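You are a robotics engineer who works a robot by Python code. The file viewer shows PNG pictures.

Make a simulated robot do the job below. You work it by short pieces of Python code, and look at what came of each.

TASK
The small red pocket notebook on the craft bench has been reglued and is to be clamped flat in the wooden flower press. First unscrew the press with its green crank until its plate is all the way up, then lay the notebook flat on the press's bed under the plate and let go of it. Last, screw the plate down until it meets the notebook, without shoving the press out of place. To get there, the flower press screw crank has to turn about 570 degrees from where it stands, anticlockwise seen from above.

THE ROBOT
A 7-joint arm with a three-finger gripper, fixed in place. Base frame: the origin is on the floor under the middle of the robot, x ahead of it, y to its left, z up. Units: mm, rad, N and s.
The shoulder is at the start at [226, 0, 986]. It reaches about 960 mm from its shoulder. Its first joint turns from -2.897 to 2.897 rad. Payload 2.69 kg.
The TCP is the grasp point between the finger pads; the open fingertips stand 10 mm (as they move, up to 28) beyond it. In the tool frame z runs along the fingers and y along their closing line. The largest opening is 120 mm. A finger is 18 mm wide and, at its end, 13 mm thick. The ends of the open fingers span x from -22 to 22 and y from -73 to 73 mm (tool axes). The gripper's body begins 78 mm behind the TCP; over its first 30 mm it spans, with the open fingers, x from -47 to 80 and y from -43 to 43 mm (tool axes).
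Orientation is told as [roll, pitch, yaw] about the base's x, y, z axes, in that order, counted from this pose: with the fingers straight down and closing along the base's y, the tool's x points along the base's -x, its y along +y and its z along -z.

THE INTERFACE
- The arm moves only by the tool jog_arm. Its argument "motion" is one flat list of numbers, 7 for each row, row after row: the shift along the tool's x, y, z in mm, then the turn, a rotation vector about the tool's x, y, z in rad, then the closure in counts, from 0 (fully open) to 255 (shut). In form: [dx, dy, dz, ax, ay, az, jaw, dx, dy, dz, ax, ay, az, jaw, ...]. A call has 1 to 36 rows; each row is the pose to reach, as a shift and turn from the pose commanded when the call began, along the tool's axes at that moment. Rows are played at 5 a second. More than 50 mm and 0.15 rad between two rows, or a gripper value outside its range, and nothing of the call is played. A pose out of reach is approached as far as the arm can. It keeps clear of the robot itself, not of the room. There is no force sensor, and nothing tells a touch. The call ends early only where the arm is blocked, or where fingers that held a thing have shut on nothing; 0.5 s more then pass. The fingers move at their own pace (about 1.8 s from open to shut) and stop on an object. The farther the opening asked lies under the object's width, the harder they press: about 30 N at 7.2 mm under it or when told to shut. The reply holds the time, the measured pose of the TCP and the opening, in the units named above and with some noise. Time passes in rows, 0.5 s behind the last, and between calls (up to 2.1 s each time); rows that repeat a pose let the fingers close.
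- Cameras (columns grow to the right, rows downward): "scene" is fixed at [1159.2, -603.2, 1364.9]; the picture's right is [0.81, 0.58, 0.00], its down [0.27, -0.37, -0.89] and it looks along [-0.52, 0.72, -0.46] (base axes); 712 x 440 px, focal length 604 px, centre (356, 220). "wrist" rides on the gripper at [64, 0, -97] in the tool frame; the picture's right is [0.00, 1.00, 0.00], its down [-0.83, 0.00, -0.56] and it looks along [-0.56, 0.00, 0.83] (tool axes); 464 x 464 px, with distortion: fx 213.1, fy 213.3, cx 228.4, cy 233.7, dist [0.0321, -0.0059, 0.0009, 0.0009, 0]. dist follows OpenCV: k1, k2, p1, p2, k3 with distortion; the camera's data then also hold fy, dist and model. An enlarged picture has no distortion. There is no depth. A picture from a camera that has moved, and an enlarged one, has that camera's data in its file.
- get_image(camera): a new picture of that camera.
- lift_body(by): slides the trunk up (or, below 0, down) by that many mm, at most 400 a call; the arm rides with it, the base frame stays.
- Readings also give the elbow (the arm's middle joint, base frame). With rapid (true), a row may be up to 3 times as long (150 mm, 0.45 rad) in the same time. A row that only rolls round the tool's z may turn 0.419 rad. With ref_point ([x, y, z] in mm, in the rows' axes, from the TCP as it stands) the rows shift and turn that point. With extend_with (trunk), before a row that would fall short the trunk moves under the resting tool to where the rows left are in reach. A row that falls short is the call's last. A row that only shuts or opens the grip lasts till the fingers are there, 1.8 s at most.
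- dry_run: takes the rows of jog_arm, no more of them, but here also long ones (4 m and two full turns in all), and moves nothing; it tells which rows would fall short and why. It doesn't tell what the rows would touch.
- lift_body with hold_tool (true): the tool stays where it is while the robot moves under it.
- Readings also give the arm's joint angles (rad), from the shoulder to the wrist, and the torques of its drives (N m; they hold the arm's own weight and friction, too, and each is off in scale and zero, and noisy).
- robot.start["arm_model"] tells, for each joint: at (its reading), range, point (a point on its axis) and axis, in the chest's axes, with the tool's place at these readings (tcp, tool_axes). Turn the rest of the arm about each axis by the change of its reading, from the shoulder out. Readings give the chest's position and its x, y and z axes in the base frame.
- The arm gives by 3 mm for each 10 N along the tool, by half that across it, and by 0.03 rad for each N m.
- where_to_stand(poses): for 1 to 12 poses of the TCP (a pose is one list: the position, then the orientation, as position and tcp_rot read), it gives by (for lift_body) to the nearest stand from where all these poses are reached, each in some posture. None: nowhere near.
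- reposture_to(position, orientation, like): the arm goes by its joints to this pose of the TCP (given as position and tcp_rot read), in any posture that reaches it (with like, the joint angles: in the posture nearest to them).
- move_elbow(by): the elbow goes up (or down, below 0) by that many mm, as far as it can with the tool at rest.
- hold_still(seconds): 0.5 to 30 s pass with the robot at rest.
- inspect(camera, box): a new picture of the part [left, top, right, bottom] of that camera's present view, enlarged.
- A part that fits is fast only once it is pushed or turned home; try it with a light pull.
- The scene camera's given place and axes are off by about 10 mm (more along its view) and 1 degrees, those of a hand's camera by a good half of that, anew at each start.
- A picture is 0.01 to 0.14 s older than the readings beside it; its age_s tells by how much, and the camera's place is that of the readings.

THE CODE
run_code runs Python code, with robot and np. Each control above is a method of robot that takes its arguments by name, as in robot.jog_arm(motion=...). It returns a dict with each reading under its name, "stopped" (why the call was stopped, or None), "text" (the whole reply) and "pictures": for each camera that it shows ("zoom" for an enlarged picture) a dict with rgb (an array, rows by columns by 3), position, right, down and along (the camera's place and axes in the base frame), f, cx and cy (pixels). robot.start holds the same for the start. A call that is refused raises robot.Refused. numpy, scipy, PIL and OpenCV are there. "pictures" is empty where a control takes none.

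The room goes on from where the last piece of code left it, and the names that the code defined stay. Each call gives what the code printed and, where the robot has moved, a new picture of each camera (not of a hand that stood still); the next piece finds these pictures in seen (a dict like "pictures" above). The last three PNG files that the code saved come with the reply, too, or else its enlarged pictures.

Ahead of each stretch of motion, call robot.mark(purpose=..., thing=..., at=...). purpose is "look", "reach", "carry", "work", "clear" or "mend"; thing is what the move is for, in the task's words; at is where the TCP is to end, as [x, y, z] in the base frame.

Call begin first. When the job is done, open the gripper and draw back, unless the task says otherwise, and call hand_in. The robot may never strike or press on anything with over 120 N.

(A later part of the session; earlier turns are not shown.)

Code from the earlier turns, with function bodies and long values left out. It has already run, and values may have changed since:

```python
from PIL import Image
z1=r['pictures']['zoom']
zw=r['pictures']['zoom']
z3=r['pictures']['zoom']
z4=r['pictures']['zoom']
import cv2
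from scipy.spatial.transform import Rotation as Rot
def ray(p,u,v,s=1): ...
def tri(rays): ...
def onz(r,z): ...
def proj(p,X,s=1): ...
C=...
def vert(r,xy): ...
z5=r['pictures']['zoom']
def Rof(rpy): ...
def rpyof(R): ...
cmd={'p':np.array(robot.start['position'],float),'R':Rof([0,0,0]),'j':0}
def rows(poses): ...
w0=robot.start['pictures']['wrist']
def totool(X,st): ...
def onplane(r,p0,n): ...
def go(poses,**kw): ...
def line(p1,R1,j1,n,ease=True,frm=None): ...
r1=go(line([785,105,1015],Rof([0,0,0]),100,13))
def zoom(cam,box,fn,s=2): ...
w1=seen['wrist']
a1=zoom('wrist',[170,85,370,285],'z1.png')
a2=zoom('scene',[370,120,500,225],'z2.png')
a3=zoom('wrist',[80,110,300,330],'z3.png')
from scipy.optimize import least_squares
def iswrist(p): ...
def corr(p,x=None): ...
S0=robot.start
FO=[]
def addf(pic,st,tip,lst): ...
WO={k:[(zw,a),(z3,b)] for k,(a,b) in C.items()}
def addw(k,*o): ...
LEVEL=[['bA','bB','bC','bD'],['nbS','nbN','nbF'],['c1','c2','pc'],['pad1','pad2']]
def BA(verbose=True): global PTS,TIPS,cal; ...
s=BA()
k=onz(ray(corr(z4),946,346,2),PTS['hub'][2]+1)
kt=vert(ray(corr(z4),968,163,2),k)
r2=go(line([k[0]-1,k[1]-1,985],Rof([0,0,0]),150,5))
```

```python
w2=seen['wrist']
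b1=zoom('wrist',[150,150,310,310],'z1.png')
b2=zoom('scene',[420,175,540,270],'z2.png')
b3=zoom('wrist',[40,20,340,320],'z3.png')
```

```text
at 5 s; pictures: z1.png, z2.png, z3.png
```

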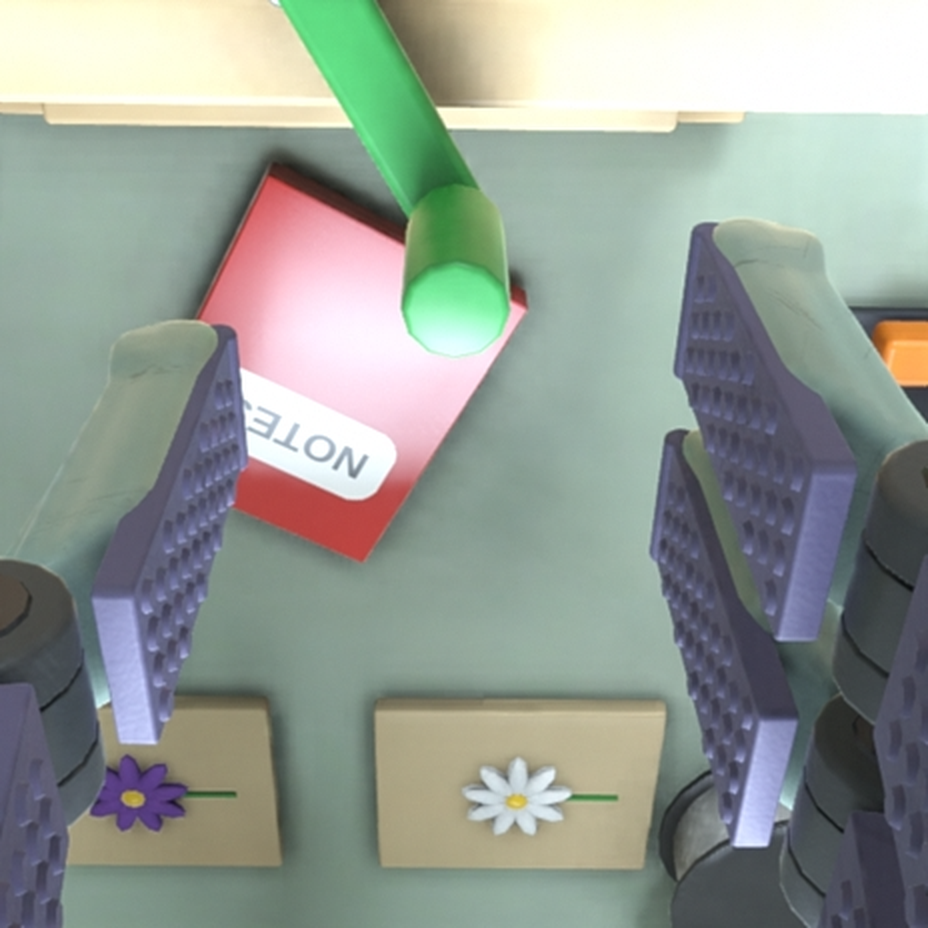

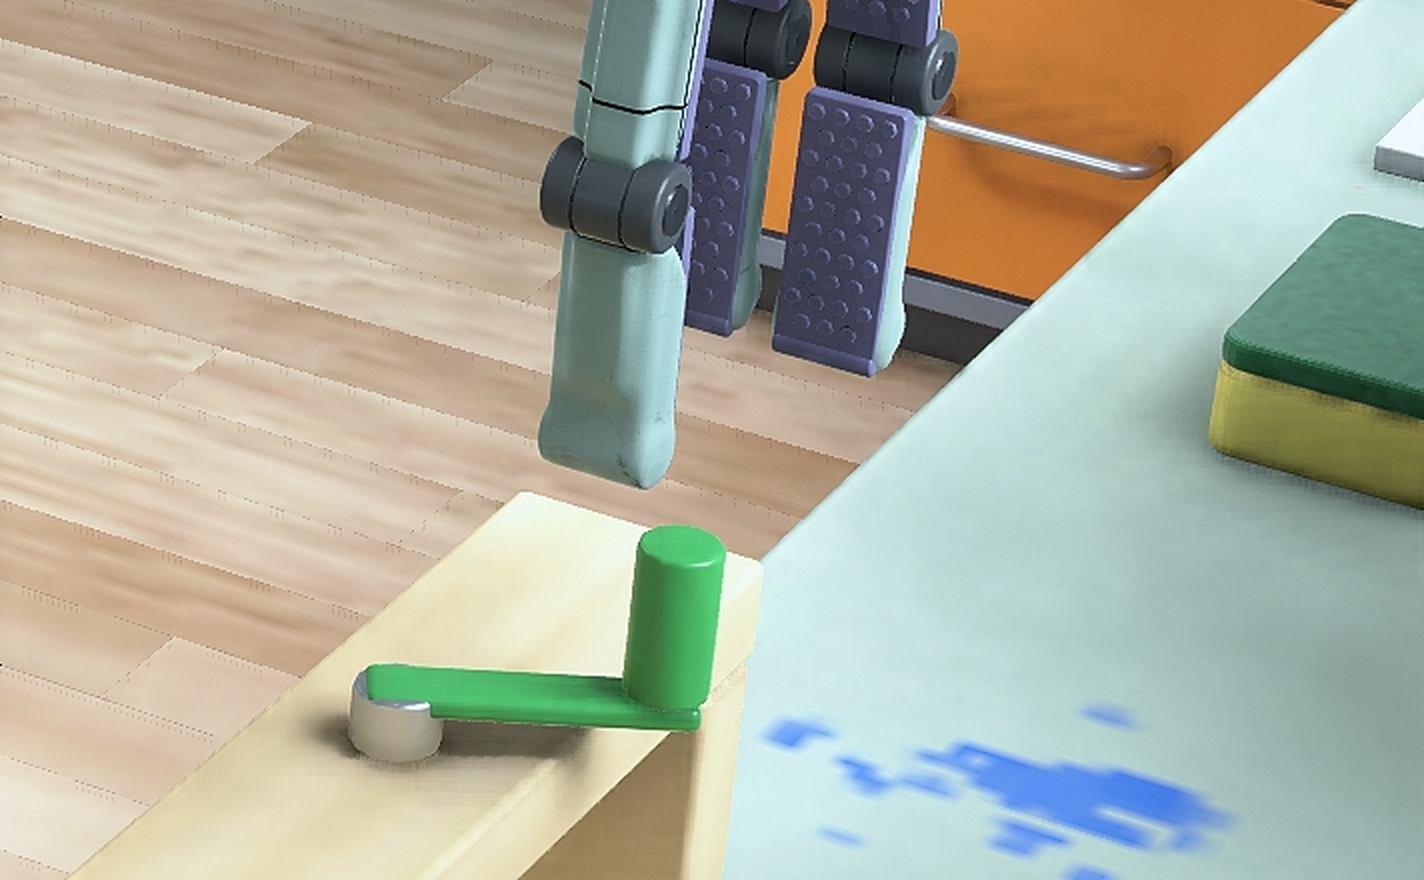

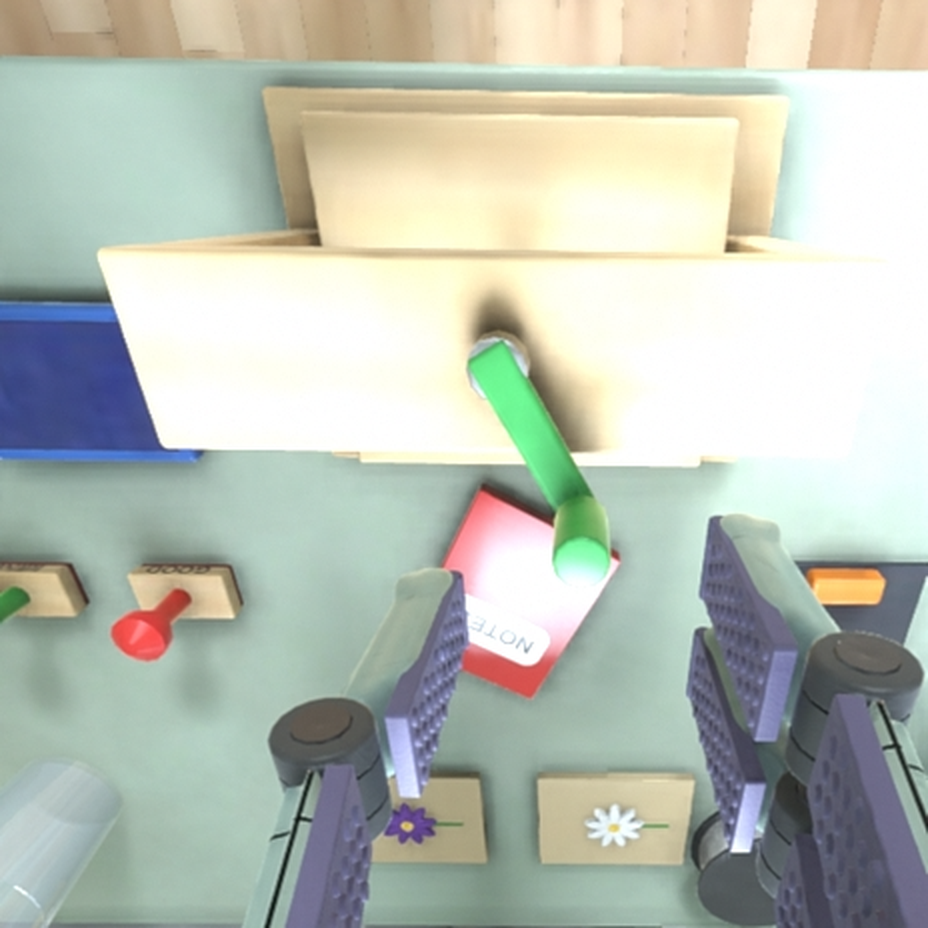

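```python
addf(b1,r2,'t2',[((236,329),9,-1),((248,464),-9,-1),((694,225),22,1),((674,372),4,1),((668,431),-4,1),((651,555),-22,1)])
addf(b2,r2,'t2',[((728,337),4,1),((772,349),-4,1),((872,377),-22,1)])
addw('knob',(b1,(455,309)),(b2,(681,546)),(z4,(968,163)))
addw('hub',(b3,(497,369)));addw('bA',(b3,(97,251)));addw('bB',(b3,(163,448)))
addw('bedA',(b3,(262,88)));addw('plA',(b3,(300,112)))
addw('bedC',(b3,(789,97)),(a1,(733,123)));addw('plC',(b3,(739,119)),(a1,(686,174)))
addw('plB',(b1,(47,124)),(z3,(433,501)));addw('plD',(b1,(676,132)),(z3,(583,330)))
addw('bedD',(b1,(743,123)),(z3,(616,381)));addw('bedB',(b3,(333,456)),(z3,(418,619)))
addw('nbN',(b1,(364,563)));addw('nbF',(b1,(528,308)));addw('nbE',(b1,(269,175)),(z3,(534,553)))
addw('daisy',(b1,(516,801)));addw('c1',(b1,(375,711)));addw('c2',(b1,(380,867)));addw('stamp',(b3,(136,641)))
LEVEL=[['bA','bB','bC','bD'],['nbS','nbN','nbF','nbE'],['c1','c2','pc'],['pad1','pad2'],['plA','plB','plC','plD'],['bedA','bedB','bedC','bedD']]
s=BA()
for g in ['b','pl','bed']: print(g,np.mean([PTS[g+c] for c in 'ABCD'],0))
d=PTS['knob']-PTS['hub'];print(np.hypot(*d[:2]),np.degrees(np.arctan2(d[1],d[0])))
q=corr(b1);print('knob dia',107/2/q['f']*((PTS['knob']-q['position'])@q['along']))
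```

```text
cal [ -7.614  -4.09  -18.868  -0.      0.021  -0.004  -2.83   -7.247  -5.374
  -0.003   0.02   -0.004] rms 0.6638498617143981 max 3.5544014722286827 {'t0': np.float64(10.016309248667769), 't1': np.float64(24.45872025332313), 't2': np.float64(26.900501210764396)}
nbS [991.291  72.195 748.964]
nbN [1031.978  146.589  748.926]
daisy [1149.497  203.981  750.27 ]
c1 [1104.303  148.46   745.459]
c2 [1194.021  150.877  745.773]
pad1 [814.528 -17.724 747.49 ]
pad2 [881.962 -16.878 747.95 ]
stamp [956.571 -44.326 802.777]
pc [1105.395  108.238  745.348]
bA [785.446  51.41  888.538]
bB [833.894  51.671 888.722]
bC [785.657 250.415 888.817]
bD [833.545 250.587 888.892]
hub [809.292 150.449 901.159]
bedA [740.104  52.668 753.534]
plA [750.233  77.306 791.875]
nbF [936.379 197.691 749.154]
knob [848.569 172.383 931.23 ]
bedC [739.188 252.183 753.677]
plC [749.365 226.29  792.01 ]
plB [868.163  78.299 792.055]
plD [868.184 226.979 792.09 ]
bedD [878.148 252.436 753.744]
bedB [877.629  53.319 753.72 ]
nbE [896.272 123.48  748.955]
b [809.636 151.021 888.742]
pl [808.986 152.219 792.007]
bed [808.767 152.652 753.669]
44.98631677554055 29.180357113292686
knob dia 14.467237793695721
at 5 s; pictures: none, as the robot has not moved
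```

```python
cc=np.array([809.3,150.7]);RAD=45.0;ang0=29.2;ZC=936
def cp(a,z=None): return np.array([cc[0]+RAD*np.cos(np.radians(a)),cc[1]+RAD*np.sin(np.radians(a)),ZC if z is None else z])
Rv=Rof([0,0,0])
r3=go(line(cp(ang0),Rv,180,4)+[(cp(ang0),Rv,180),(cp(ang0),Rv,235)])
c1=zoom('wrist',[150,130,310,290],'z1.png')
c2=zoom('scene',[420,195,540,290],'z2.png')
```

```text
t: 7.3
position: [847.8, 171.3, 936.7]
tcp_rot: [0.001, -0.001, 0.003]
opening: 13.7
joint angles: [-0.763, 1.82, 1.44, 0.955, -1.702, -1.819, -0.227]
joint torques: [-0.37, 18.5, -5.87, -0.13, 0.23, -0.14, 0.0]
elbow: [499.4, 216.5, 1079.2]
joints allow a turn about the tool's z of: [3.142, -2.793]
trunk travel left (down, up): [-563.0, 50.0]
chest position: [126.6, 0.6, 985.7]
chest axes: [[1.0, 0.0, 0.0], [0.0, 1.0, 0.0], [0.0, 0.0, 1.0]]
at 7 s; pictures: scene, wrist, z1.png, z2.png
```

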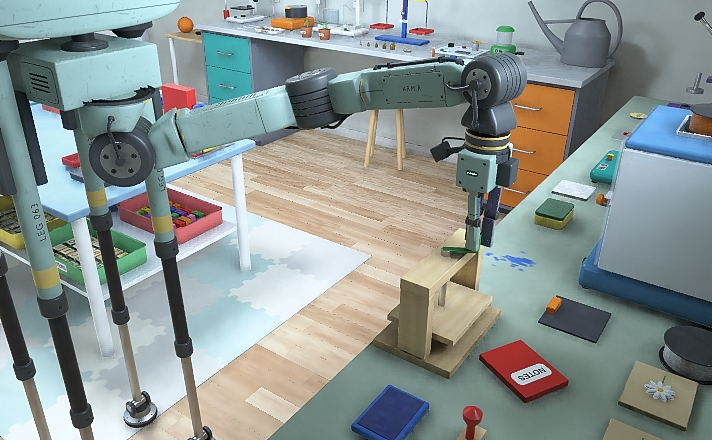

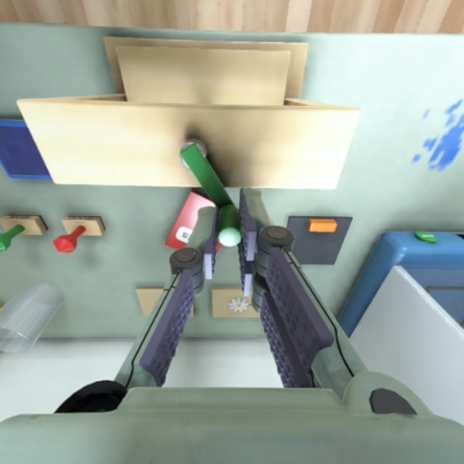

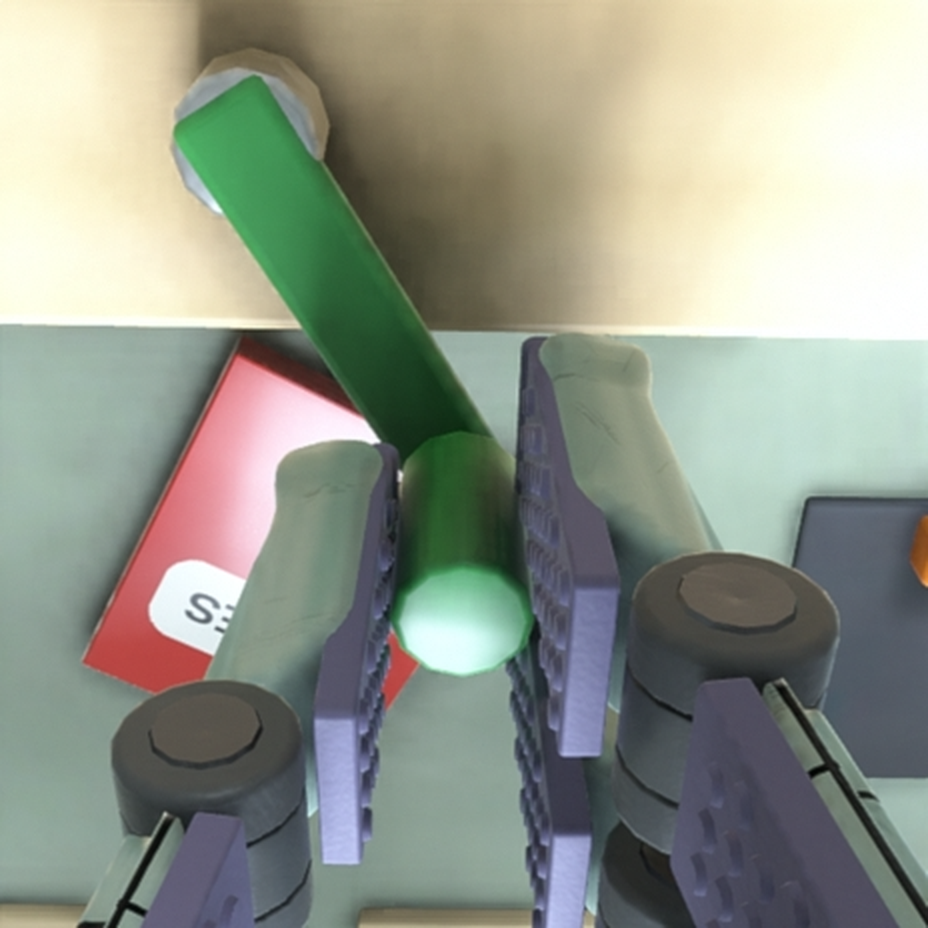

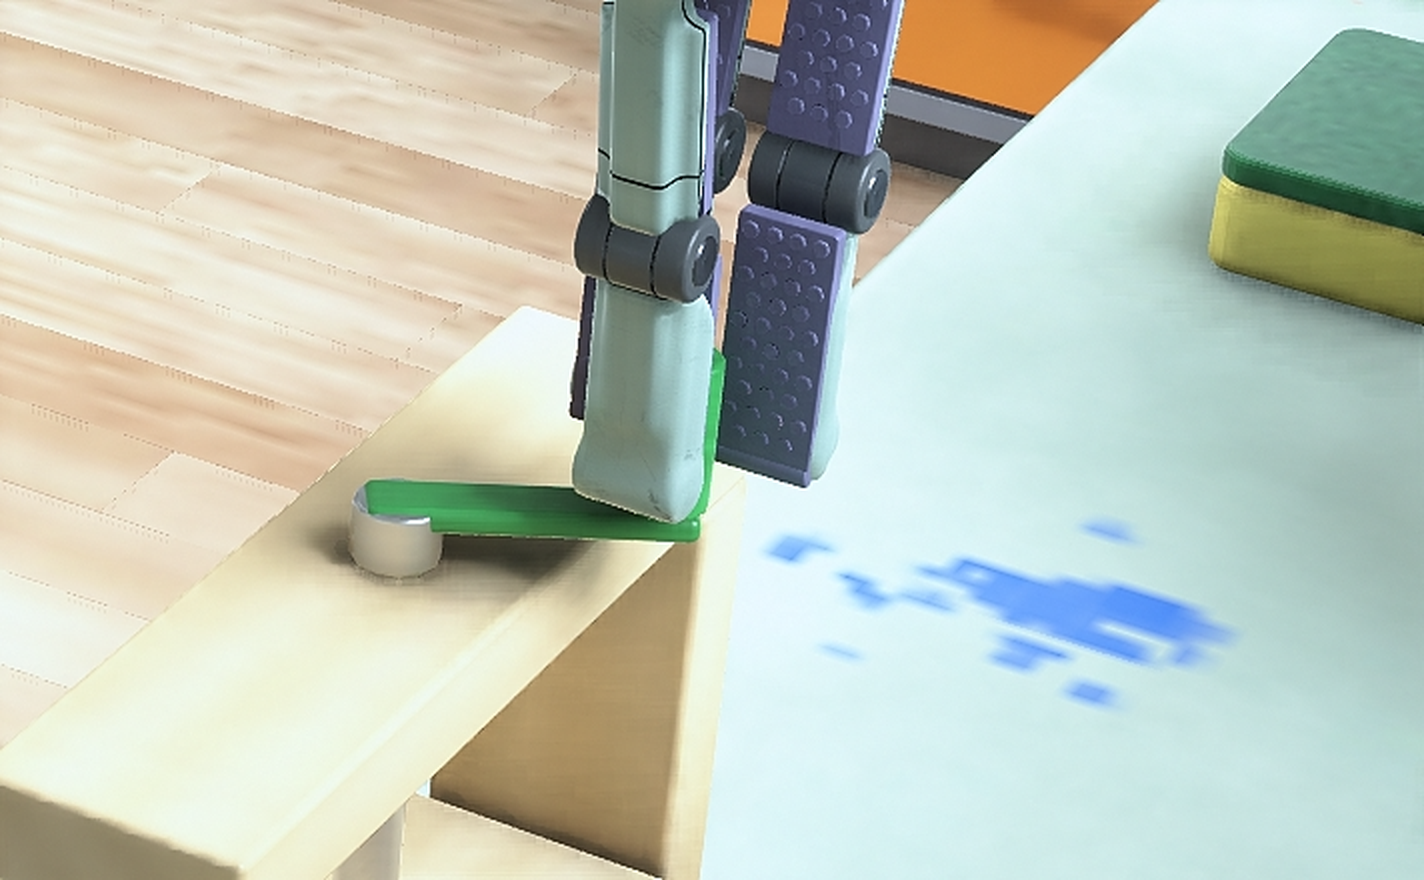

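```python
ref=robot.inspect(camera='scene',box=[360,210,540,390])['pictures']['zoom']
ang=ang0
def crank(d,step=15,j=235,z=None):
    global ang
    n=int(np.ceil(abs(d)/step-1e-9))
    r=go([(cp(ang+d*i/n,z),cmd['R'],j) for i in range(1,n+1)])
    ang+=d;e=np.array(r['position'])-cmd['p'];v=np.array(r['position'][:2])-cc
    print('cmd ang',ang,ang%360,'turned',ang-ang0,'meas ang',np.degrees(np.arctan2(v[1],v[0]))%360,'rad',np.hypot(*v),'err',e)
    return r
robot.mark(purpose='work',thing='green crank of the flower press',at=[float(x) for x in cp(ang0+570)])
r4=crank(105,step=12)
d1=zoom('wrist',[150,130,330,310],'z1.png')
d2=zoom('scene',[360,210,540,390],'z2.png')
```

```text
t: 9.6
position: [778.9, 182.0, 936.2]
tcp_rot: [-0.001, -0.01, 0.003]
opening: 13.7
joint angles: [-1.011, 1.805, 1.363, 1.335, -1.756, -1.812, -0.374]
joint torques: [-2.48, 15.92, -5.9, -0.27, 0.14, -1.55, 0.03]
elbow: [442.2, 275.7, 1075.6]
joints allow a turn about the tool's z of: [3.316, -2.793]
trunk travel left (down, up): [-563.0, 50.0]
chest position: [126.8, 0.5, 985.3]
chest axes: [[1.0, 0.0, -0.0003], [0.0, 1.0, 0.0002], [0.0003, -0.0002, 1.0]]
cmd ang 134.2 134.2 turned 104.99999999999999 meas ang 134.16430235420557 rad 43.63312961500698 err [ 0.972 -0.961  0.2  ]
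at 10 s; pictures: scene, wrist, z1.png, z2.png
```

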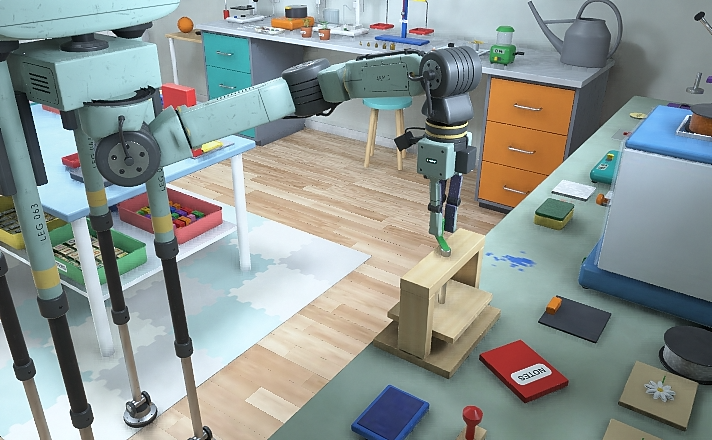

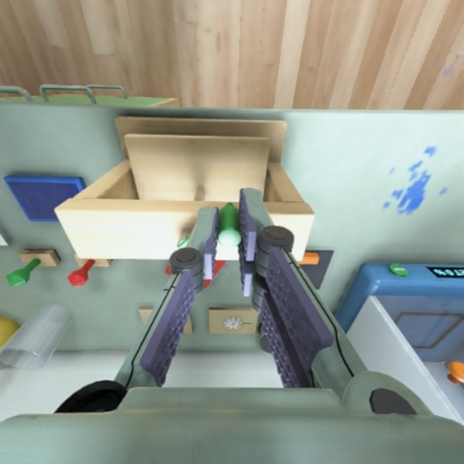

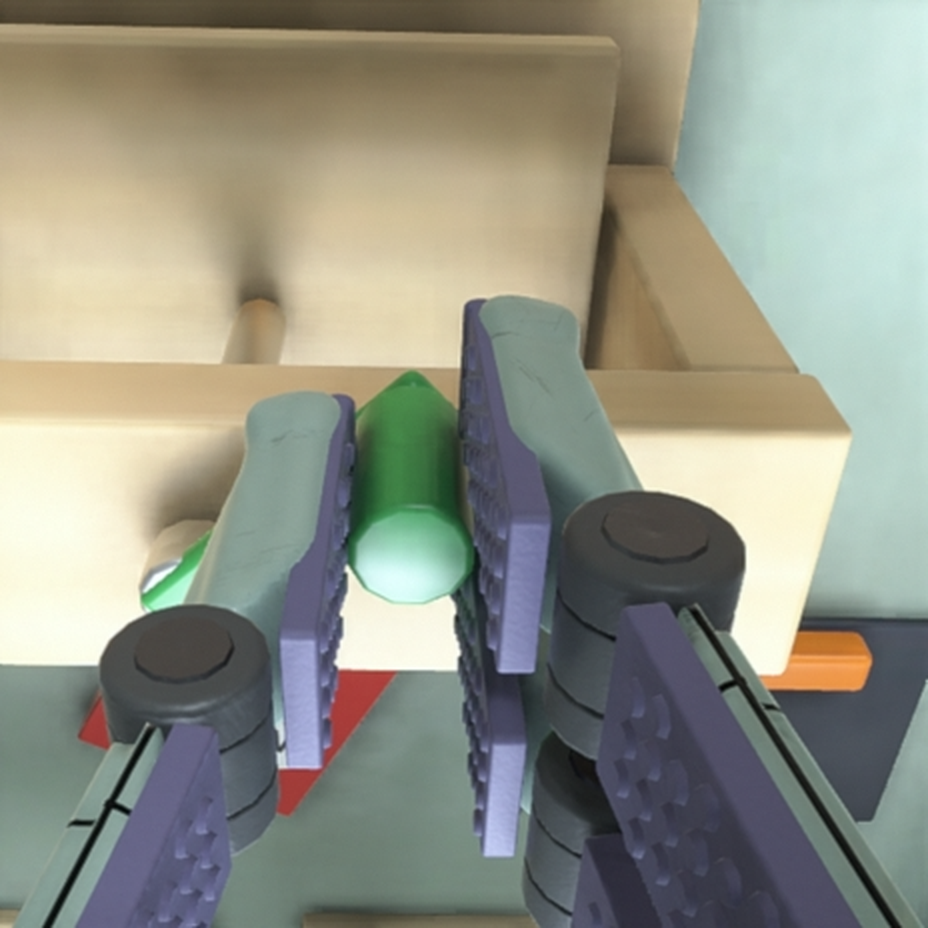

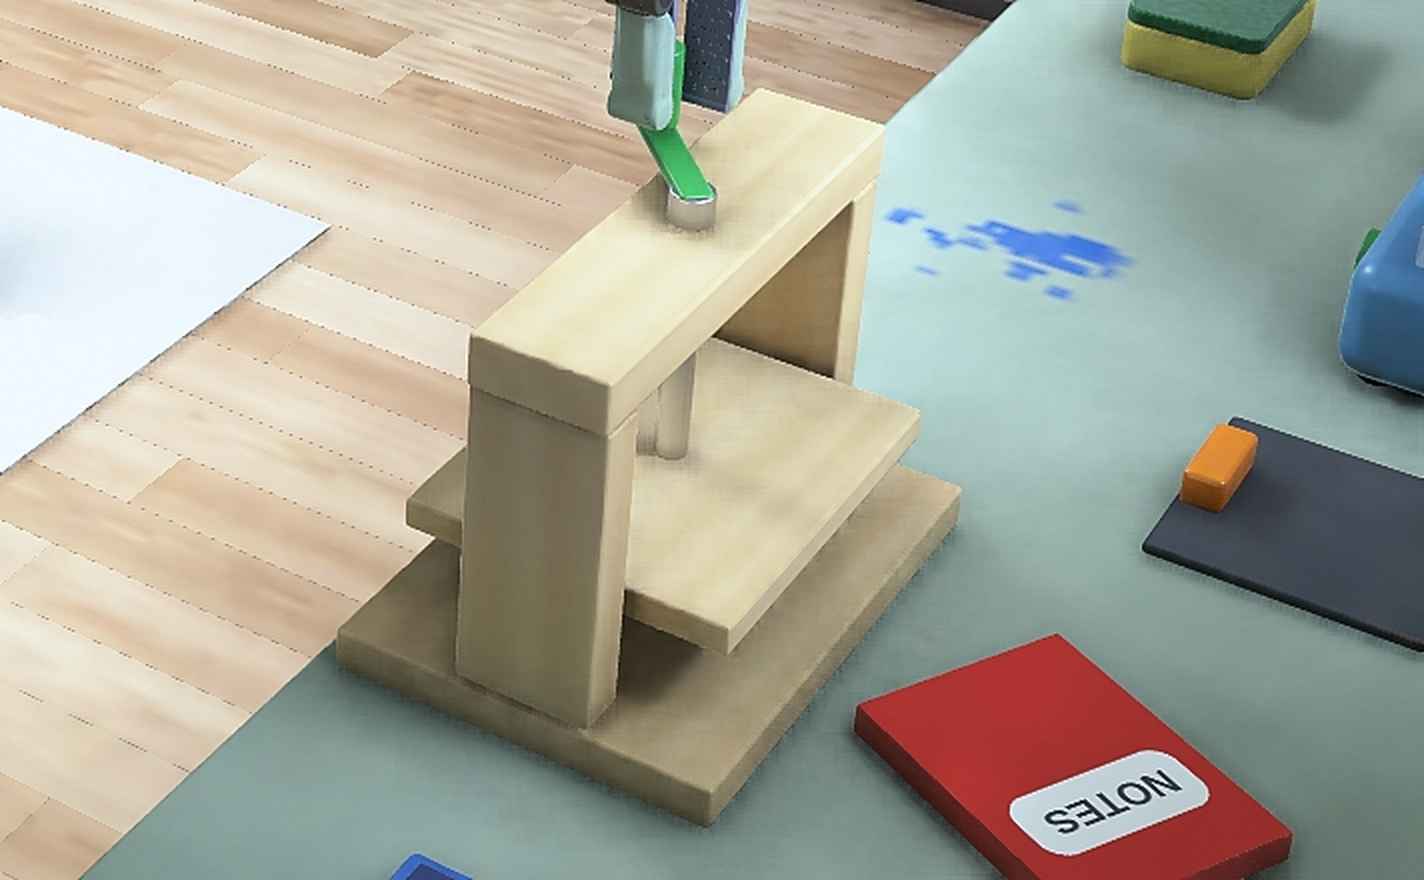

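```python
def track(A,B,uv,h=14,sr=30):
    a=cv2.GaussianBlur(A['rgb'].astype(np.float32),(0,0),0.8);b=cv2.GaussianBlur(B['rgb'].astype(np.float32),(0,0),0.8)
    u,v=int(uv[0]),int(uv[1]);T=a[v-h:v+h+1,u-h:u+h+1]
    y0=max(0,v-h-sr);x0=max(0,u-h-sr)
    m=cv2.matchTemplate(b[y0:v+h+sr+1,x0:u+h+sr+1],T,cv2.TM_CCOEFF_NORMED)
    iy,ix=np.unravel_index(m.argmax(),m.shape)
    def sub(l,c,r): return 0.5*(l-r)/(l-2*c+r)
    try: dx=sub(*m[iy,ix-1:ix+2]);dy=sub(*m[iy-1:iy+2,ix])
    except Exception: dx=dy=0
    return np.array([x0+ix+dx+h-u,y0+iy+dy+h-v]),round(float(m.max()),2)
def presscheck(B):
    print('press shift px',[(k,*track(z1,B,uv,sr=12)) for k,uv in dict(bedB=(354,402),bedA=(172,325),beamA=(236,172),ref=(575,272)).items()])
presscheck(ref);presscheck(d2)
t,_=track(z1,d2,(363,325));print(t)
print(vert(ray(corr(z1),363,320),PTS['plB']),vert(ray(corr(z1),363+t[0],320+t[1]),PTS['plB']))
print(vert(ray(corr(d2),728,630,2),PTS['plB']),vert(ray(corr(d2),727,655,2),PTS['plB']),vert(ray(corr(d2),707,827,2),PTS['bedB']),vert(ray(corr(d2),709,792,2),PTS['bedB']))
```

```text
press shift px [('bedB', array([ 0.025, -0.102]), 1.0), ('bedA', array([-0.749,  1.15 ]), 0.9), ('beamA', array([0.01 , 0.252]), 1.0), ('ref', array([ 0.014, -0.019]), 1.0)]
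press shift px [('bedB', array([ 0.102, -0.114]), 1.0), ('bedA', array([-1.098,  1.096]), 0.91), ('beamA', array([-0.087,  0.22 ]), 1.0), ('ref', array([-0.014,  0.028]), 1.0)]
[ 0.579 -6.396]
[867.823  78.156 791.932] [867.763  78.131 796.929]
[867.929  78.201 796.065] [868.405  78.401 786.336] [878.312  53.606 739.331] [877.82   53.4   753.389]
at 10 s; pictures: none, as the robot has not moved
```

```python
r5=crank(180,step=15)
e1=robot.inspect(camera='scene',box=[360,210,540,390])['pictures']['zoom'];presscheck(e1)
if np.linalg.norm(track(z1,e1,(354,402),sr=12)[0])<2 and r5['opening']>11 and not r5['stopped']:
    r6=crank(255,step=15)
e2=zoom('scene',[360,210,540,390],'z2.png');presscheck(e2)
```

```text
t: 12.5
position: [837.6, 117.3, 936.7]
tcp_rot: [-0.002, 0.003, 0.005]
opening: 13.7
joint angles: [-0.761, 1.817, 1.419, 1.103, -1.731, -1.815, -0.386]
joint torques: [-2.82, 17.53, -6.31, -1.14, 0.97, 0.24, 0.14]
elbow: [500.7, 213.1, 1080.4]
joints allow a turn about the tool's z of: [3.316, -2.618]
trunk travel left (down, up): [-563.0, 50.0]
chest position: [126.0, 0.3, 987.6]
chest axes: [[1.0, 0.0, 0.0002], [0.0, 1.0, 0.0003], [-0.0002, -0.0003, 1.0]]
cmd ang 314.2 314.2 turned 285.0 meas ang 310.27478605637117 rad 43.777277210900216 err [-3.072 -1.139  0.7  ]
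press shift px [('bedB', array([12, -7]), 0.79), ('bedA', array([ 8.412, -6.507]), 0.82), ('beamA', array([ 12, -12]), 0.53), ('ref', array([ 0.025, -0.01 ]), 1.0)]
press shift px [('bedB', array([12, -7]), 0.79), ('bedA', array([ 8.426, -6.533]), 0.82), ('beamA', array([ 12, -12]), 0.54), ('ref', array([ 0.017, -0.012]), 1.0)]
at 12 s; pictures: scene, wrist, z2.png
```

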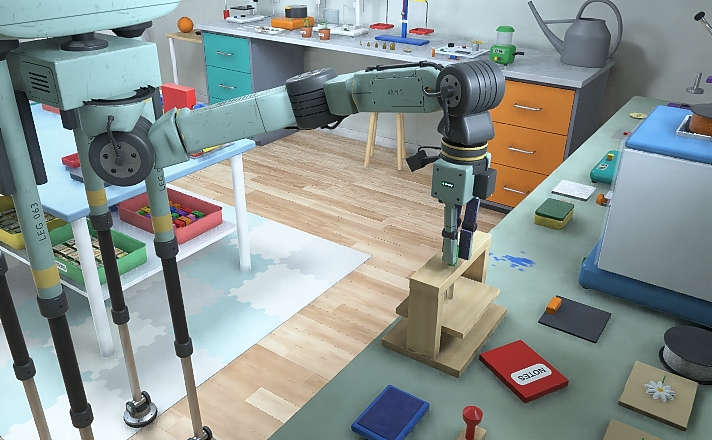

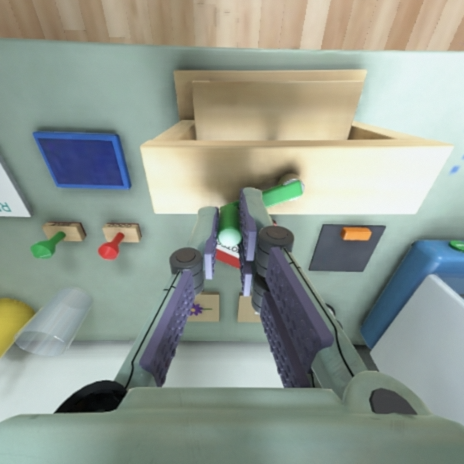

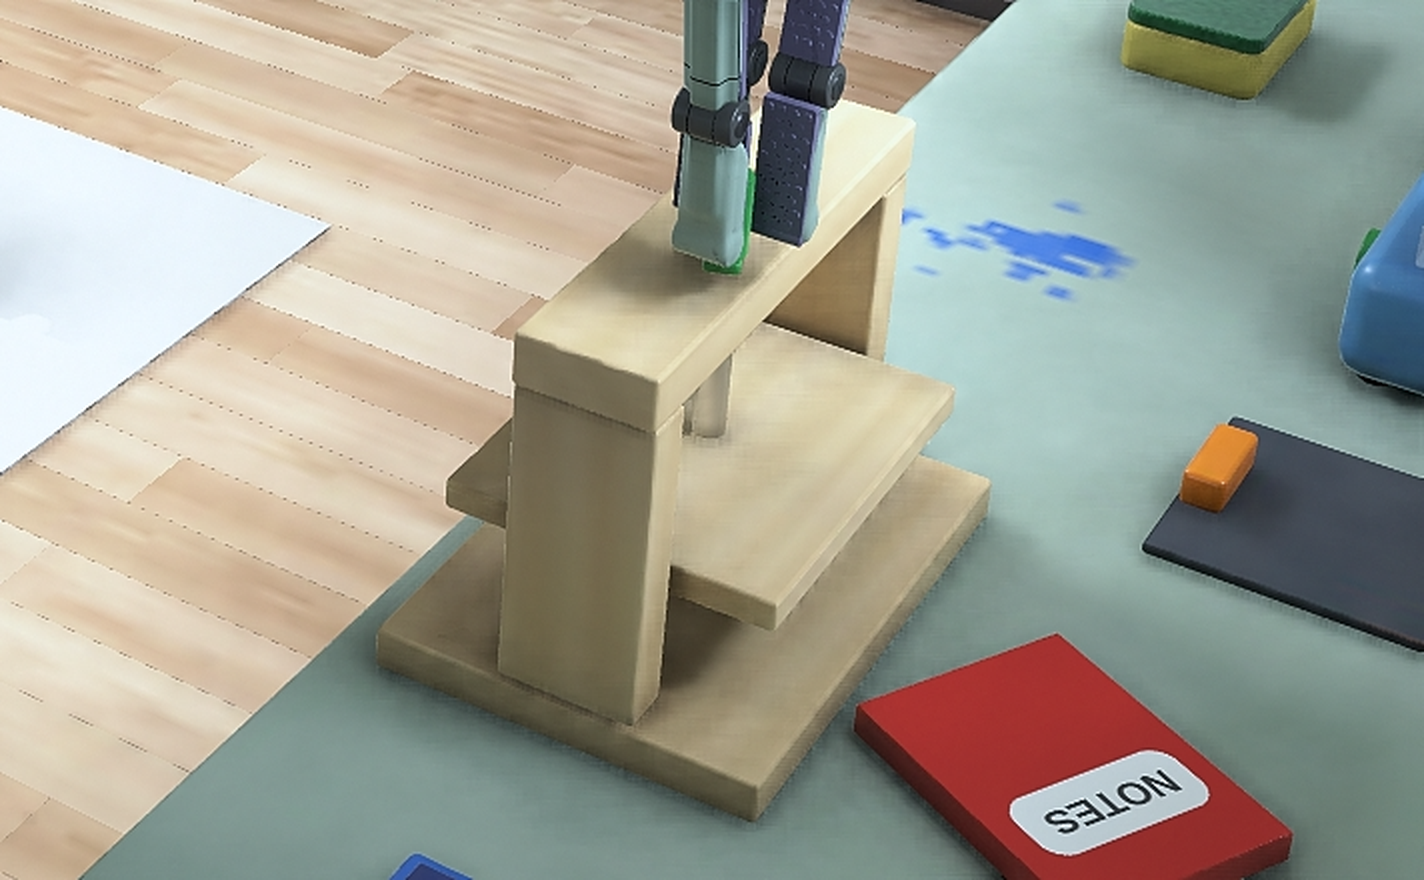

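```python
f1=zoom('wrist',[130,30,460,360],'z1.png')
f2=zoom('wrist',[190,140,320,270],'z2.png')
f3=zoom('scene',[370,295,520,385],'z3.png')
for k,uv in dict(bedA=(376,637),bedB=(758,787),bedD=(991,481),bA=(515,335),bB=(658,382),bD=(915,121)).items():
    X=onz(ray(corr(e2),*uv,2),PTS[k][2]);print(k,X,X-PTS[k])
```

```text
bedA [752.197  57.172 753.534] [12.093  4.504  0.   ]
bedB [889.414  64.045 753.72 ] [11.784 10.726  0.   ]
bedD [885.462 262.388 753.744] [7.313 9.952 0.   ]
bA [796.601  58.799 888.538] [11.155  7.389  0.   ]
bB [844.529  61.093 888.722] [10.635  9.422  0.   ]
bD [840.504 259.875 888.892] [6.959 9.288 0.   ]
at 12 s; pictures: z1.png, z2.png, z3.png
```

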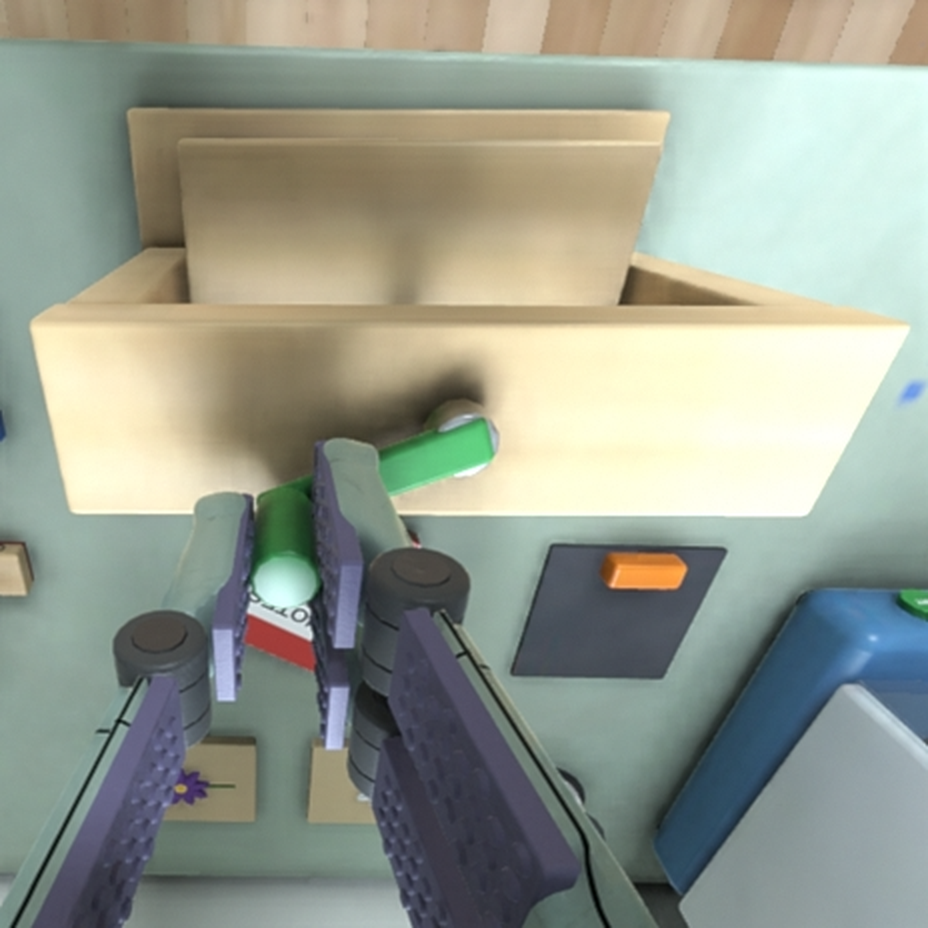

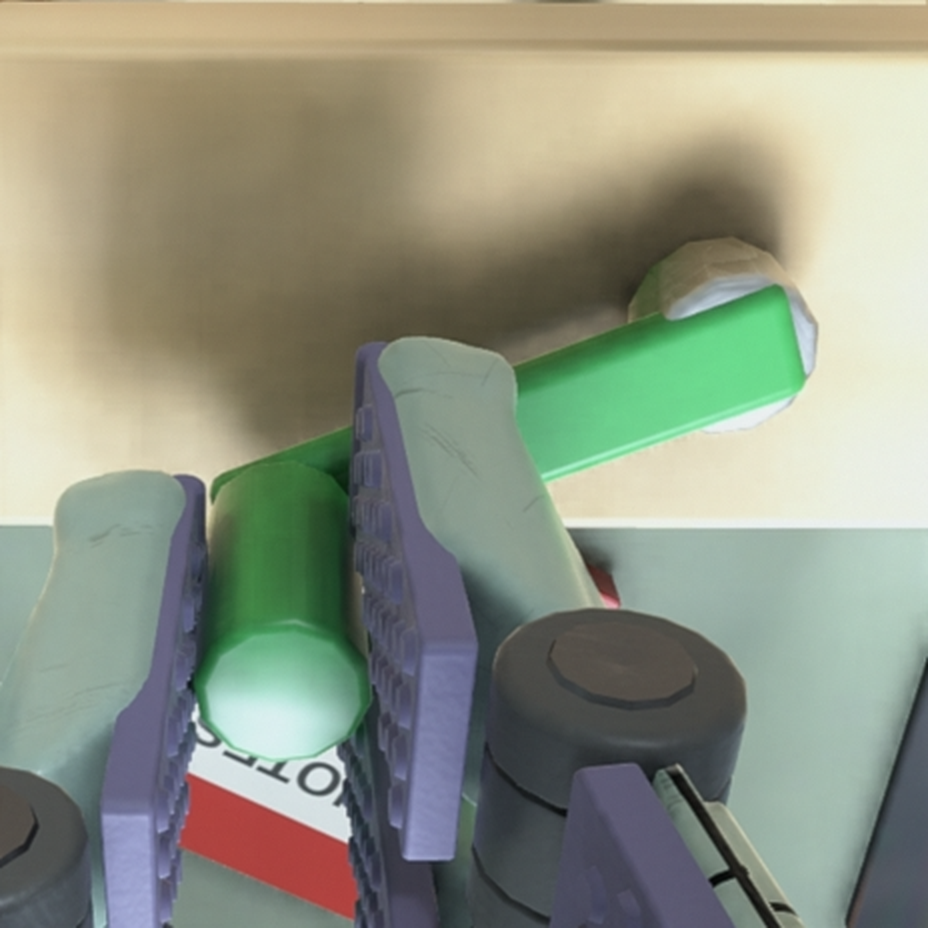

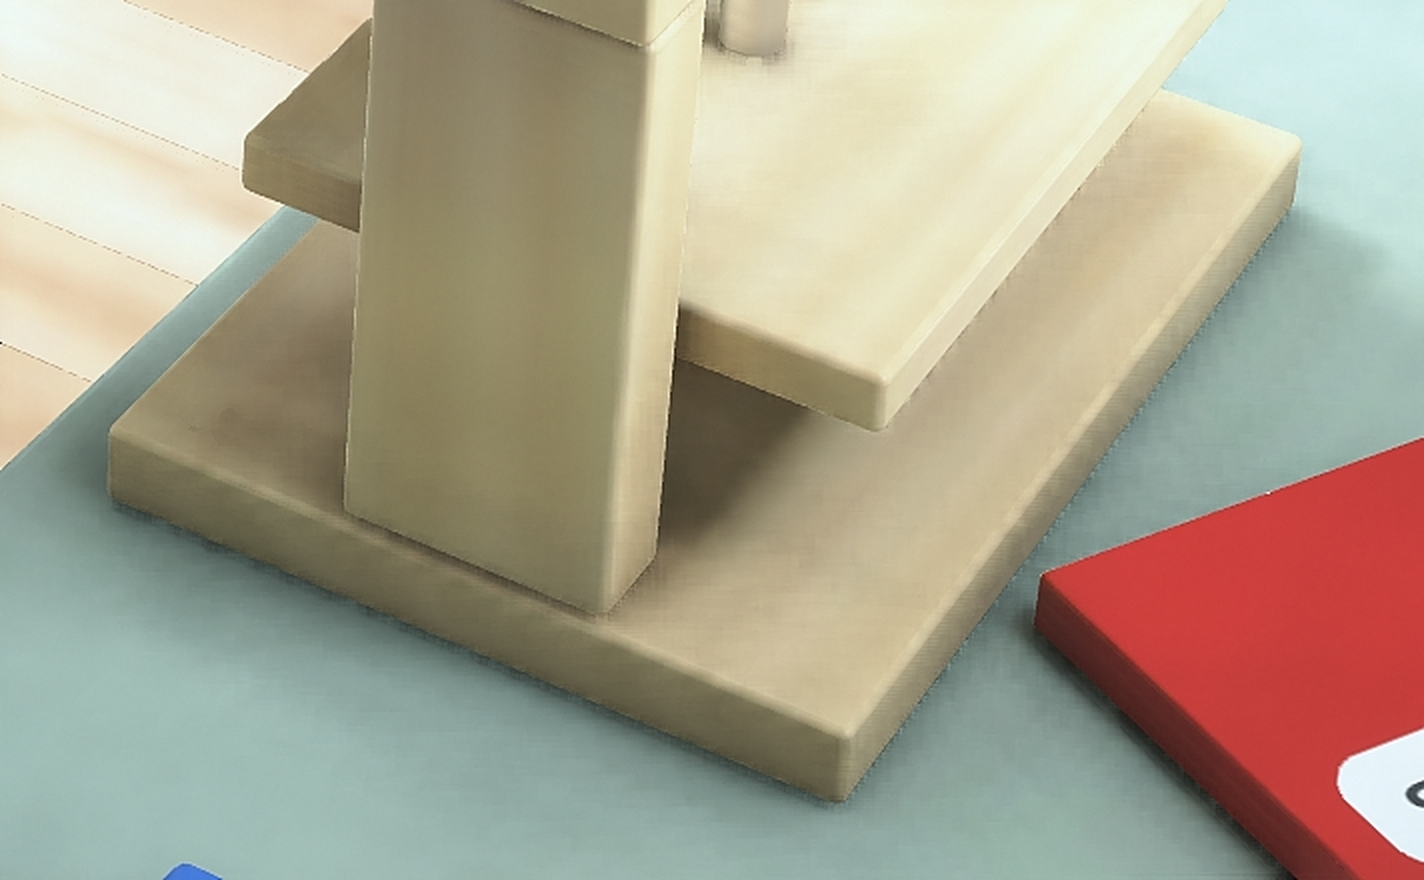

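```python
for pic,st,h,kn in [(c1,r3,(246,141),(461,619)),(f2,r5,(735,354),(283,690)),(d1,r4,None,(411,554))]:
    q=corr(pic);K=onz(ray(q,*kn,2),931.2);print('knob',K,'rel tcp',K-st['position'])
    if h:
        H=onz(ray(q,*h,2),901.2);d=K-H;print('  hub',H,np.hypot(*d[:2]),np.degrees(np.arctan2(d[1],d[0]))%360)
q=corr(f1);B=np.array([onz(ray(q,*uv,2),888.7) for uv in [(30,322),(70,513),(910,324),(808,516)]]);print(B,B.mean(0))
q=corr(d1);print([onz(ray(q,*uv,2),888.7) for uv in [(851,432),(785,674)]])
# tracker of the press in the scene zoom
FE=dict(bedB=((354,402),(354.3,395.8)),bedD=((474,252),(480,245)),bedA=((174,326),(168.5,317)))
def presspose(B,verbose=False):
    P0=[];P1=[]
    for k,(uv,c) in FE.items():
        t,sc=track(ref,B,uv,h=13,sr=45)
        a=onz(ray(corr(ref),*c),753.6);b=onz(ray(corr(B),*(np.array(c)+t)),753.6)
        if verbose: print(k,t,sc,b-a)
        if sc>0.9: P0.append(a[:2]);P1.append(b[:2])
    t,sc=track(ref,B,(305,200),h=20,sr=45);c=(305,193)
    a=onz(ray(corr(ref),*c),888.7);b=onz(ray(corr(B),*(np.array(c)+t)),888.7)
    if verbose: print('bB',t,sc,b-a)
    if sc>0.93: P0.append(a[:2]);P1.append(b[:2])
    P0=np.array(P0);P1=np.array(P1);a=P0-P0.mean(0);b=P1-P1.mean(0)
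    th=np.arctan2((a[:,0]*b[:,1]-a[:,1]*b[:,0]).sum(),(a*b).sum());M=np.array([[np.cos(th),-np.sin(th)],[np.sin(th),np.cos(th)]])
    h=np.array([809.3,151.5]);return M@(h-P0.mean(0))+P1.mean(0)-h,np.degrees(th),len(P0)
print(presspose(e2,True));print(presspose(d2,True))
```

```text
knob [848.788 172.423 931.2  ] rel tcp [ 0.988  1.123 -5.5  ]
  hub [809.34  149.572 901.2  ] 45.58905793837492 30.082317307417377
knob [835.389 117.647 931.2  ] rel tcp [-2.211  0.347 -5.5  ]
  hub [817.664 159.366 901.2  ] 45.32883848924285 293.0189350415017
knob [778.231 182.732 931.2  ] rel tcp [-0.669  0.732 -5.   ]
[[795.565  60.033 888.7  ]
 [843.825  60.916 888.7  ]
 [791.377 259.382 888.7  ]
 [840.917 261.051 888.7  ]] [817.921 160.346 888.7  ]
[array([785.137, 249.724, 888.7  ]), array([833.392, 250.15 , 888.7  ])]
bedB [22.912 -2.743] 0.99 [10.534 10.63   0.   ]
bedD [15.016 -3.914] 0.98 [ 6.971 10.953  0.   ]
bedA [10.214 -8.761] 0.91 [ 0.468 11.847  0.   ]
bB [23.144 -1.641] 0.95 [10.387  9.661  0.   ]
(array([ 7.187, 10.818]), np.float64(-0.11006350274303356), 4)
bedB [ 0.076 -0.059] 1.0 [0.014 0.076 0.   ]
bedD [0.067 0.126] 0.96 [ 0.1   -0.118  0.   ]
bedA [-0.202 -0.095] 0.99 [-0.165  0.005  0.   ]
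bB [-0.246 -0.009] 0.99 [-0.124 -0.077  0.   ]
(array([-0.006, -0.011]), np.float64(-0.04256190290263342), 4)
at 12 s; pictures: none, as the robot has not moved
```

```python
L=[]
for i in range(8):
    g=robot.get_image(camera='wrist');p=g['pictures']['wrist'];L.append(list(p['position'])+list(p['along'])+list(p['right']))
print(g['text'],g.keys());print(np.array(L));print(f2['position'],f1['position'],f2['along'])
for pic,st in [(w0,S0),(a1,r1),(b1,r2),(c1,r3),(d1,r4),(f2,r5)]: print(totool(pic['position'],st),Rof(st['tcp_rot']).T@pic['along'])
```

```text
taken dict_keys(['stopped', 'text', 'taken', 'pictures'])
[[ 773.6    116.9   1033.7      0.552    0.004   -0.834   -0.011    1.
    -0.003]
 [ 773.6    116.9   1033.7      0.552    0.004   -0.834   -0.011    1.
    -0.003]
 [ 773.6    116.9   1033.7      0.552    0.004   -0.834   -0.011    1.
    -0.003]
 [ 773.6    116.9   1033.7      0.552    0.004   -0.834   -0.011    1.
    -0.003]
 [ 773.6    116.9   1033.7      0.552    0.004   -0.834   -0.011    1.
    -0.003]
 [ 773.6    116.9   1033.7      0.552    0.004   -0.834   -0.011    1.
    -0.003]
 [ 773.6    116.9   1033.7      0.552    0.004   -0.834   -0.011    1.
    -0.003]
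 [ 773.6    116.9   1033.7      0.552    0.004   -0.834   -0.011    1.
    -0.003]]
[ 773.6  116.9 1033.7] [ 773.6  116.9 1033.7] [ 0.552  0.004 -0.834]
[ 64.003  -1.003 -97.165] [-0.554  0.001  0.832]
[ 62.799  -0.993 -97.865] [-0.557 -0.     0.83 ]
[ 63.403   0.304 -97.163] [-0.557  0.     0.831]
[ 62.601   0.386 -98.362] [-0.557  0.003  0.831]
[ 63.525   0.396 -97.741] [-0.554 -0.     0.833]
[ 64.292  -0.274 -96.807] [-0.555  0.003  0.832]
at 12 s; pictures: none, as the robot has not moved
```

```python
AM=robot.start['arm_model'];QA=np.array(AM['at']);PT=np.array(AM['point']);AX=np.array(AM['axis']);AX/=np.linalg.norm(AX,axis=1)[:,None];RG=np.array(AM['range'])
def fk(q,chest=(126,0,986)):
    R=np.eye(3);t=np.zeros(3);pts=[];axs=[]
    for i in range(7):
        pts.append(R@PT[i]+t+chest);axs.append(R@AX[i])
        Ri=Rot.from_rotvec(AX[i]*(q[i]-QA[i])).as_matrix();t=R@(PT[i]-Ri@PT[i])+t;R=R@Ri
    return R@np.array(AM['tcp'])+t+chest,R@np.array(AM['tool_axes']).T,np.array(pts),np.array(axs)
for st in [S0,r1,r2,r3,r4,r5]:
    p,R,pts,axs=fk(st['joint angles'],np.array(st['chest position']));print(p,p-st['position'],rpyof(R),st['joint torques'])
J=np.array([np.cross(axs[i],(p-[0,0,15]-pts[i])/1000) for i in range(7)]);print(J)
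dt=np.array(r5['joint torques'])-r3['joint torques'];print(dt,np.linalg.lstsq(J,dt,rcond=None)[0])
sh=np.array([10.1,10.6,0])
print('plate',vert(ray(corr(f3),885,379,2),PTS['plB']+sh),vert(ray(corr(f3),881,433,2),PTS['plB']+sh),'bed',vert(ray(corr(f3),849,737,2),PTS['bedB']+[10.5,10.7,0]),vert(ray(corr(f3),843,803,2),PTS['bedB']+[10.5,10.7,0]))
```

```text
[ 527.529 -227.068 1053.346] [-0.271 -0.768  0.046] [0.001 0.001 0.001] [-0.41, 11.52, -6.35, -2.72, 0.16, -0.13, -0.01]
[ 784.727  103.818 1015.576] [ 0.427 -1.582 -0.324] [ 0.001 -0.001 -0.003] [-0.73, 16.2, -6.65, -0.81, 0.28, -0.05, 0.0]
[846.638 170.226 985.909] [-0.162 -1.374 -0.191] [-0.001 -0.002 -0.004] [-0.94, 17.96, -5.32, 0.15, 0.25, -0.01, -0.03]
[848.936 172.517 936.512] [ 1.136  1.217 -0.188] [ 0.001 -0.     0.002] [-0.37, 18.5, -5.87, -0.13, 0.23, -0.14, 0.0]
[779.27  182.782 936.628] [0.37  0.782 0.428] [-0.004 -0.01   0.002] [-2.48, 15.92, -5.9, -0.27, 0.14, -1.55, 0.03]
[837.499 117.552 937.161] [-0.101  0.252  0.461] [-0.003  0.002  0.005] [-2.82, 17.53, -6.31, -1.14, 0.97, 0.24, 0.14]
[[ 0.117 -0.611  0.   ]
 [ 0.047  0.045  0.524]
 [-0.072  0.195 -0.327]
 [-0.102 -0.278 -0.046]
 [ 0.09   0.226 -0.001]
 [ 0.232 -0.093 -0.   ]
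 [-0.     0.    -0.   ]]
[-2.45 -0.97 -0.44 -1.01  0.74  0.38  0.14] [ 2.088  3.404 -0.876]
plate [878.672  89.063 804.086] [879.003  89.194 793.291] bed [889.398  64.524 752.711] [889.646  64.622 738.987]
at 12 s; pictures: none, as the robot has not moved
```

```python
FE.pop('bedA',None)
HUB0=np.array([809.2,150.1])
cc=np.array([817.6,159.9]);RAD=46.4;ang=299.1
def state(r,fn='z2.png'):
    B=zoom('scene',[360,210,540,390],fn);sh,th,n=presspose(B)
    p,R,pts,axs=fk(r['joint angles'],np.array(r['chest position']))
    v=(p[:2]+np.array(r['position'][:2]))/2-(HUB0+sh)
    print('press shift',sh,'yaw',round(th,2),n,'| fk',p,'err',p-cmd['p'],'| tcp about hub: r',round(np.hypot(*v),1),'ang',round(np.degrees(np.arctan2(v[1],v[0]))%360,1))
    return B,sh,th
state(r5)
r6=crank(112,step=8)
g1,sh,th=state(r6)
g2=zoom('wrist',[150,110,310,270],'z1.png')
```

```text
press shift [8.703 9.441] yaw 1.03 3 | fk [837.499 117.552 937.161] err [-3.173 -0.887  1.161] | tcp about hub: r 46.5 ang 295.0
t: 15.7
position: [847.3, 194.6, 936.8]
tcp_rot: [-0.006, -0.002, 0.005]
opening: 13.7
joint angles: [-0.78, 1.82, 1.445, 0.918, -1.702, -1.815, -0.176]
joint torques: [-4.19, 18.72, -4.98, -1.78, 1.1, -0.59, 0.17]
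elbow: [497.1, 219.8, 1077.8]
joints allow a turn about the tool's z of: [3.142, -2.793]
trunk travel left (down, up): [-563.0, 50.0]
chest position: [125.5, -1.3, 985.0]
chest axes: [[1.0, 0.0, -0.0001], [0.0, 1.0, 0.0004], [0.0001, -0.0004, 1.0]]
cmd ang 411.1 51.10000000000002 turned 381.90000000000003 meas ang 49.43952399889472 rad 45.6747194846339 err [ 0.563 -1.41   0.8  ]
press shift [8.696 9.557] yaw 1.07 2 | fk [846.888 192.939 935.7  ] err [ 0.151 -3.071 -0.3  ] | tcp about hub: r 44.9 ang 49.4
at 16 s; pictures: scene, wrist, z2.png, z1.png
```

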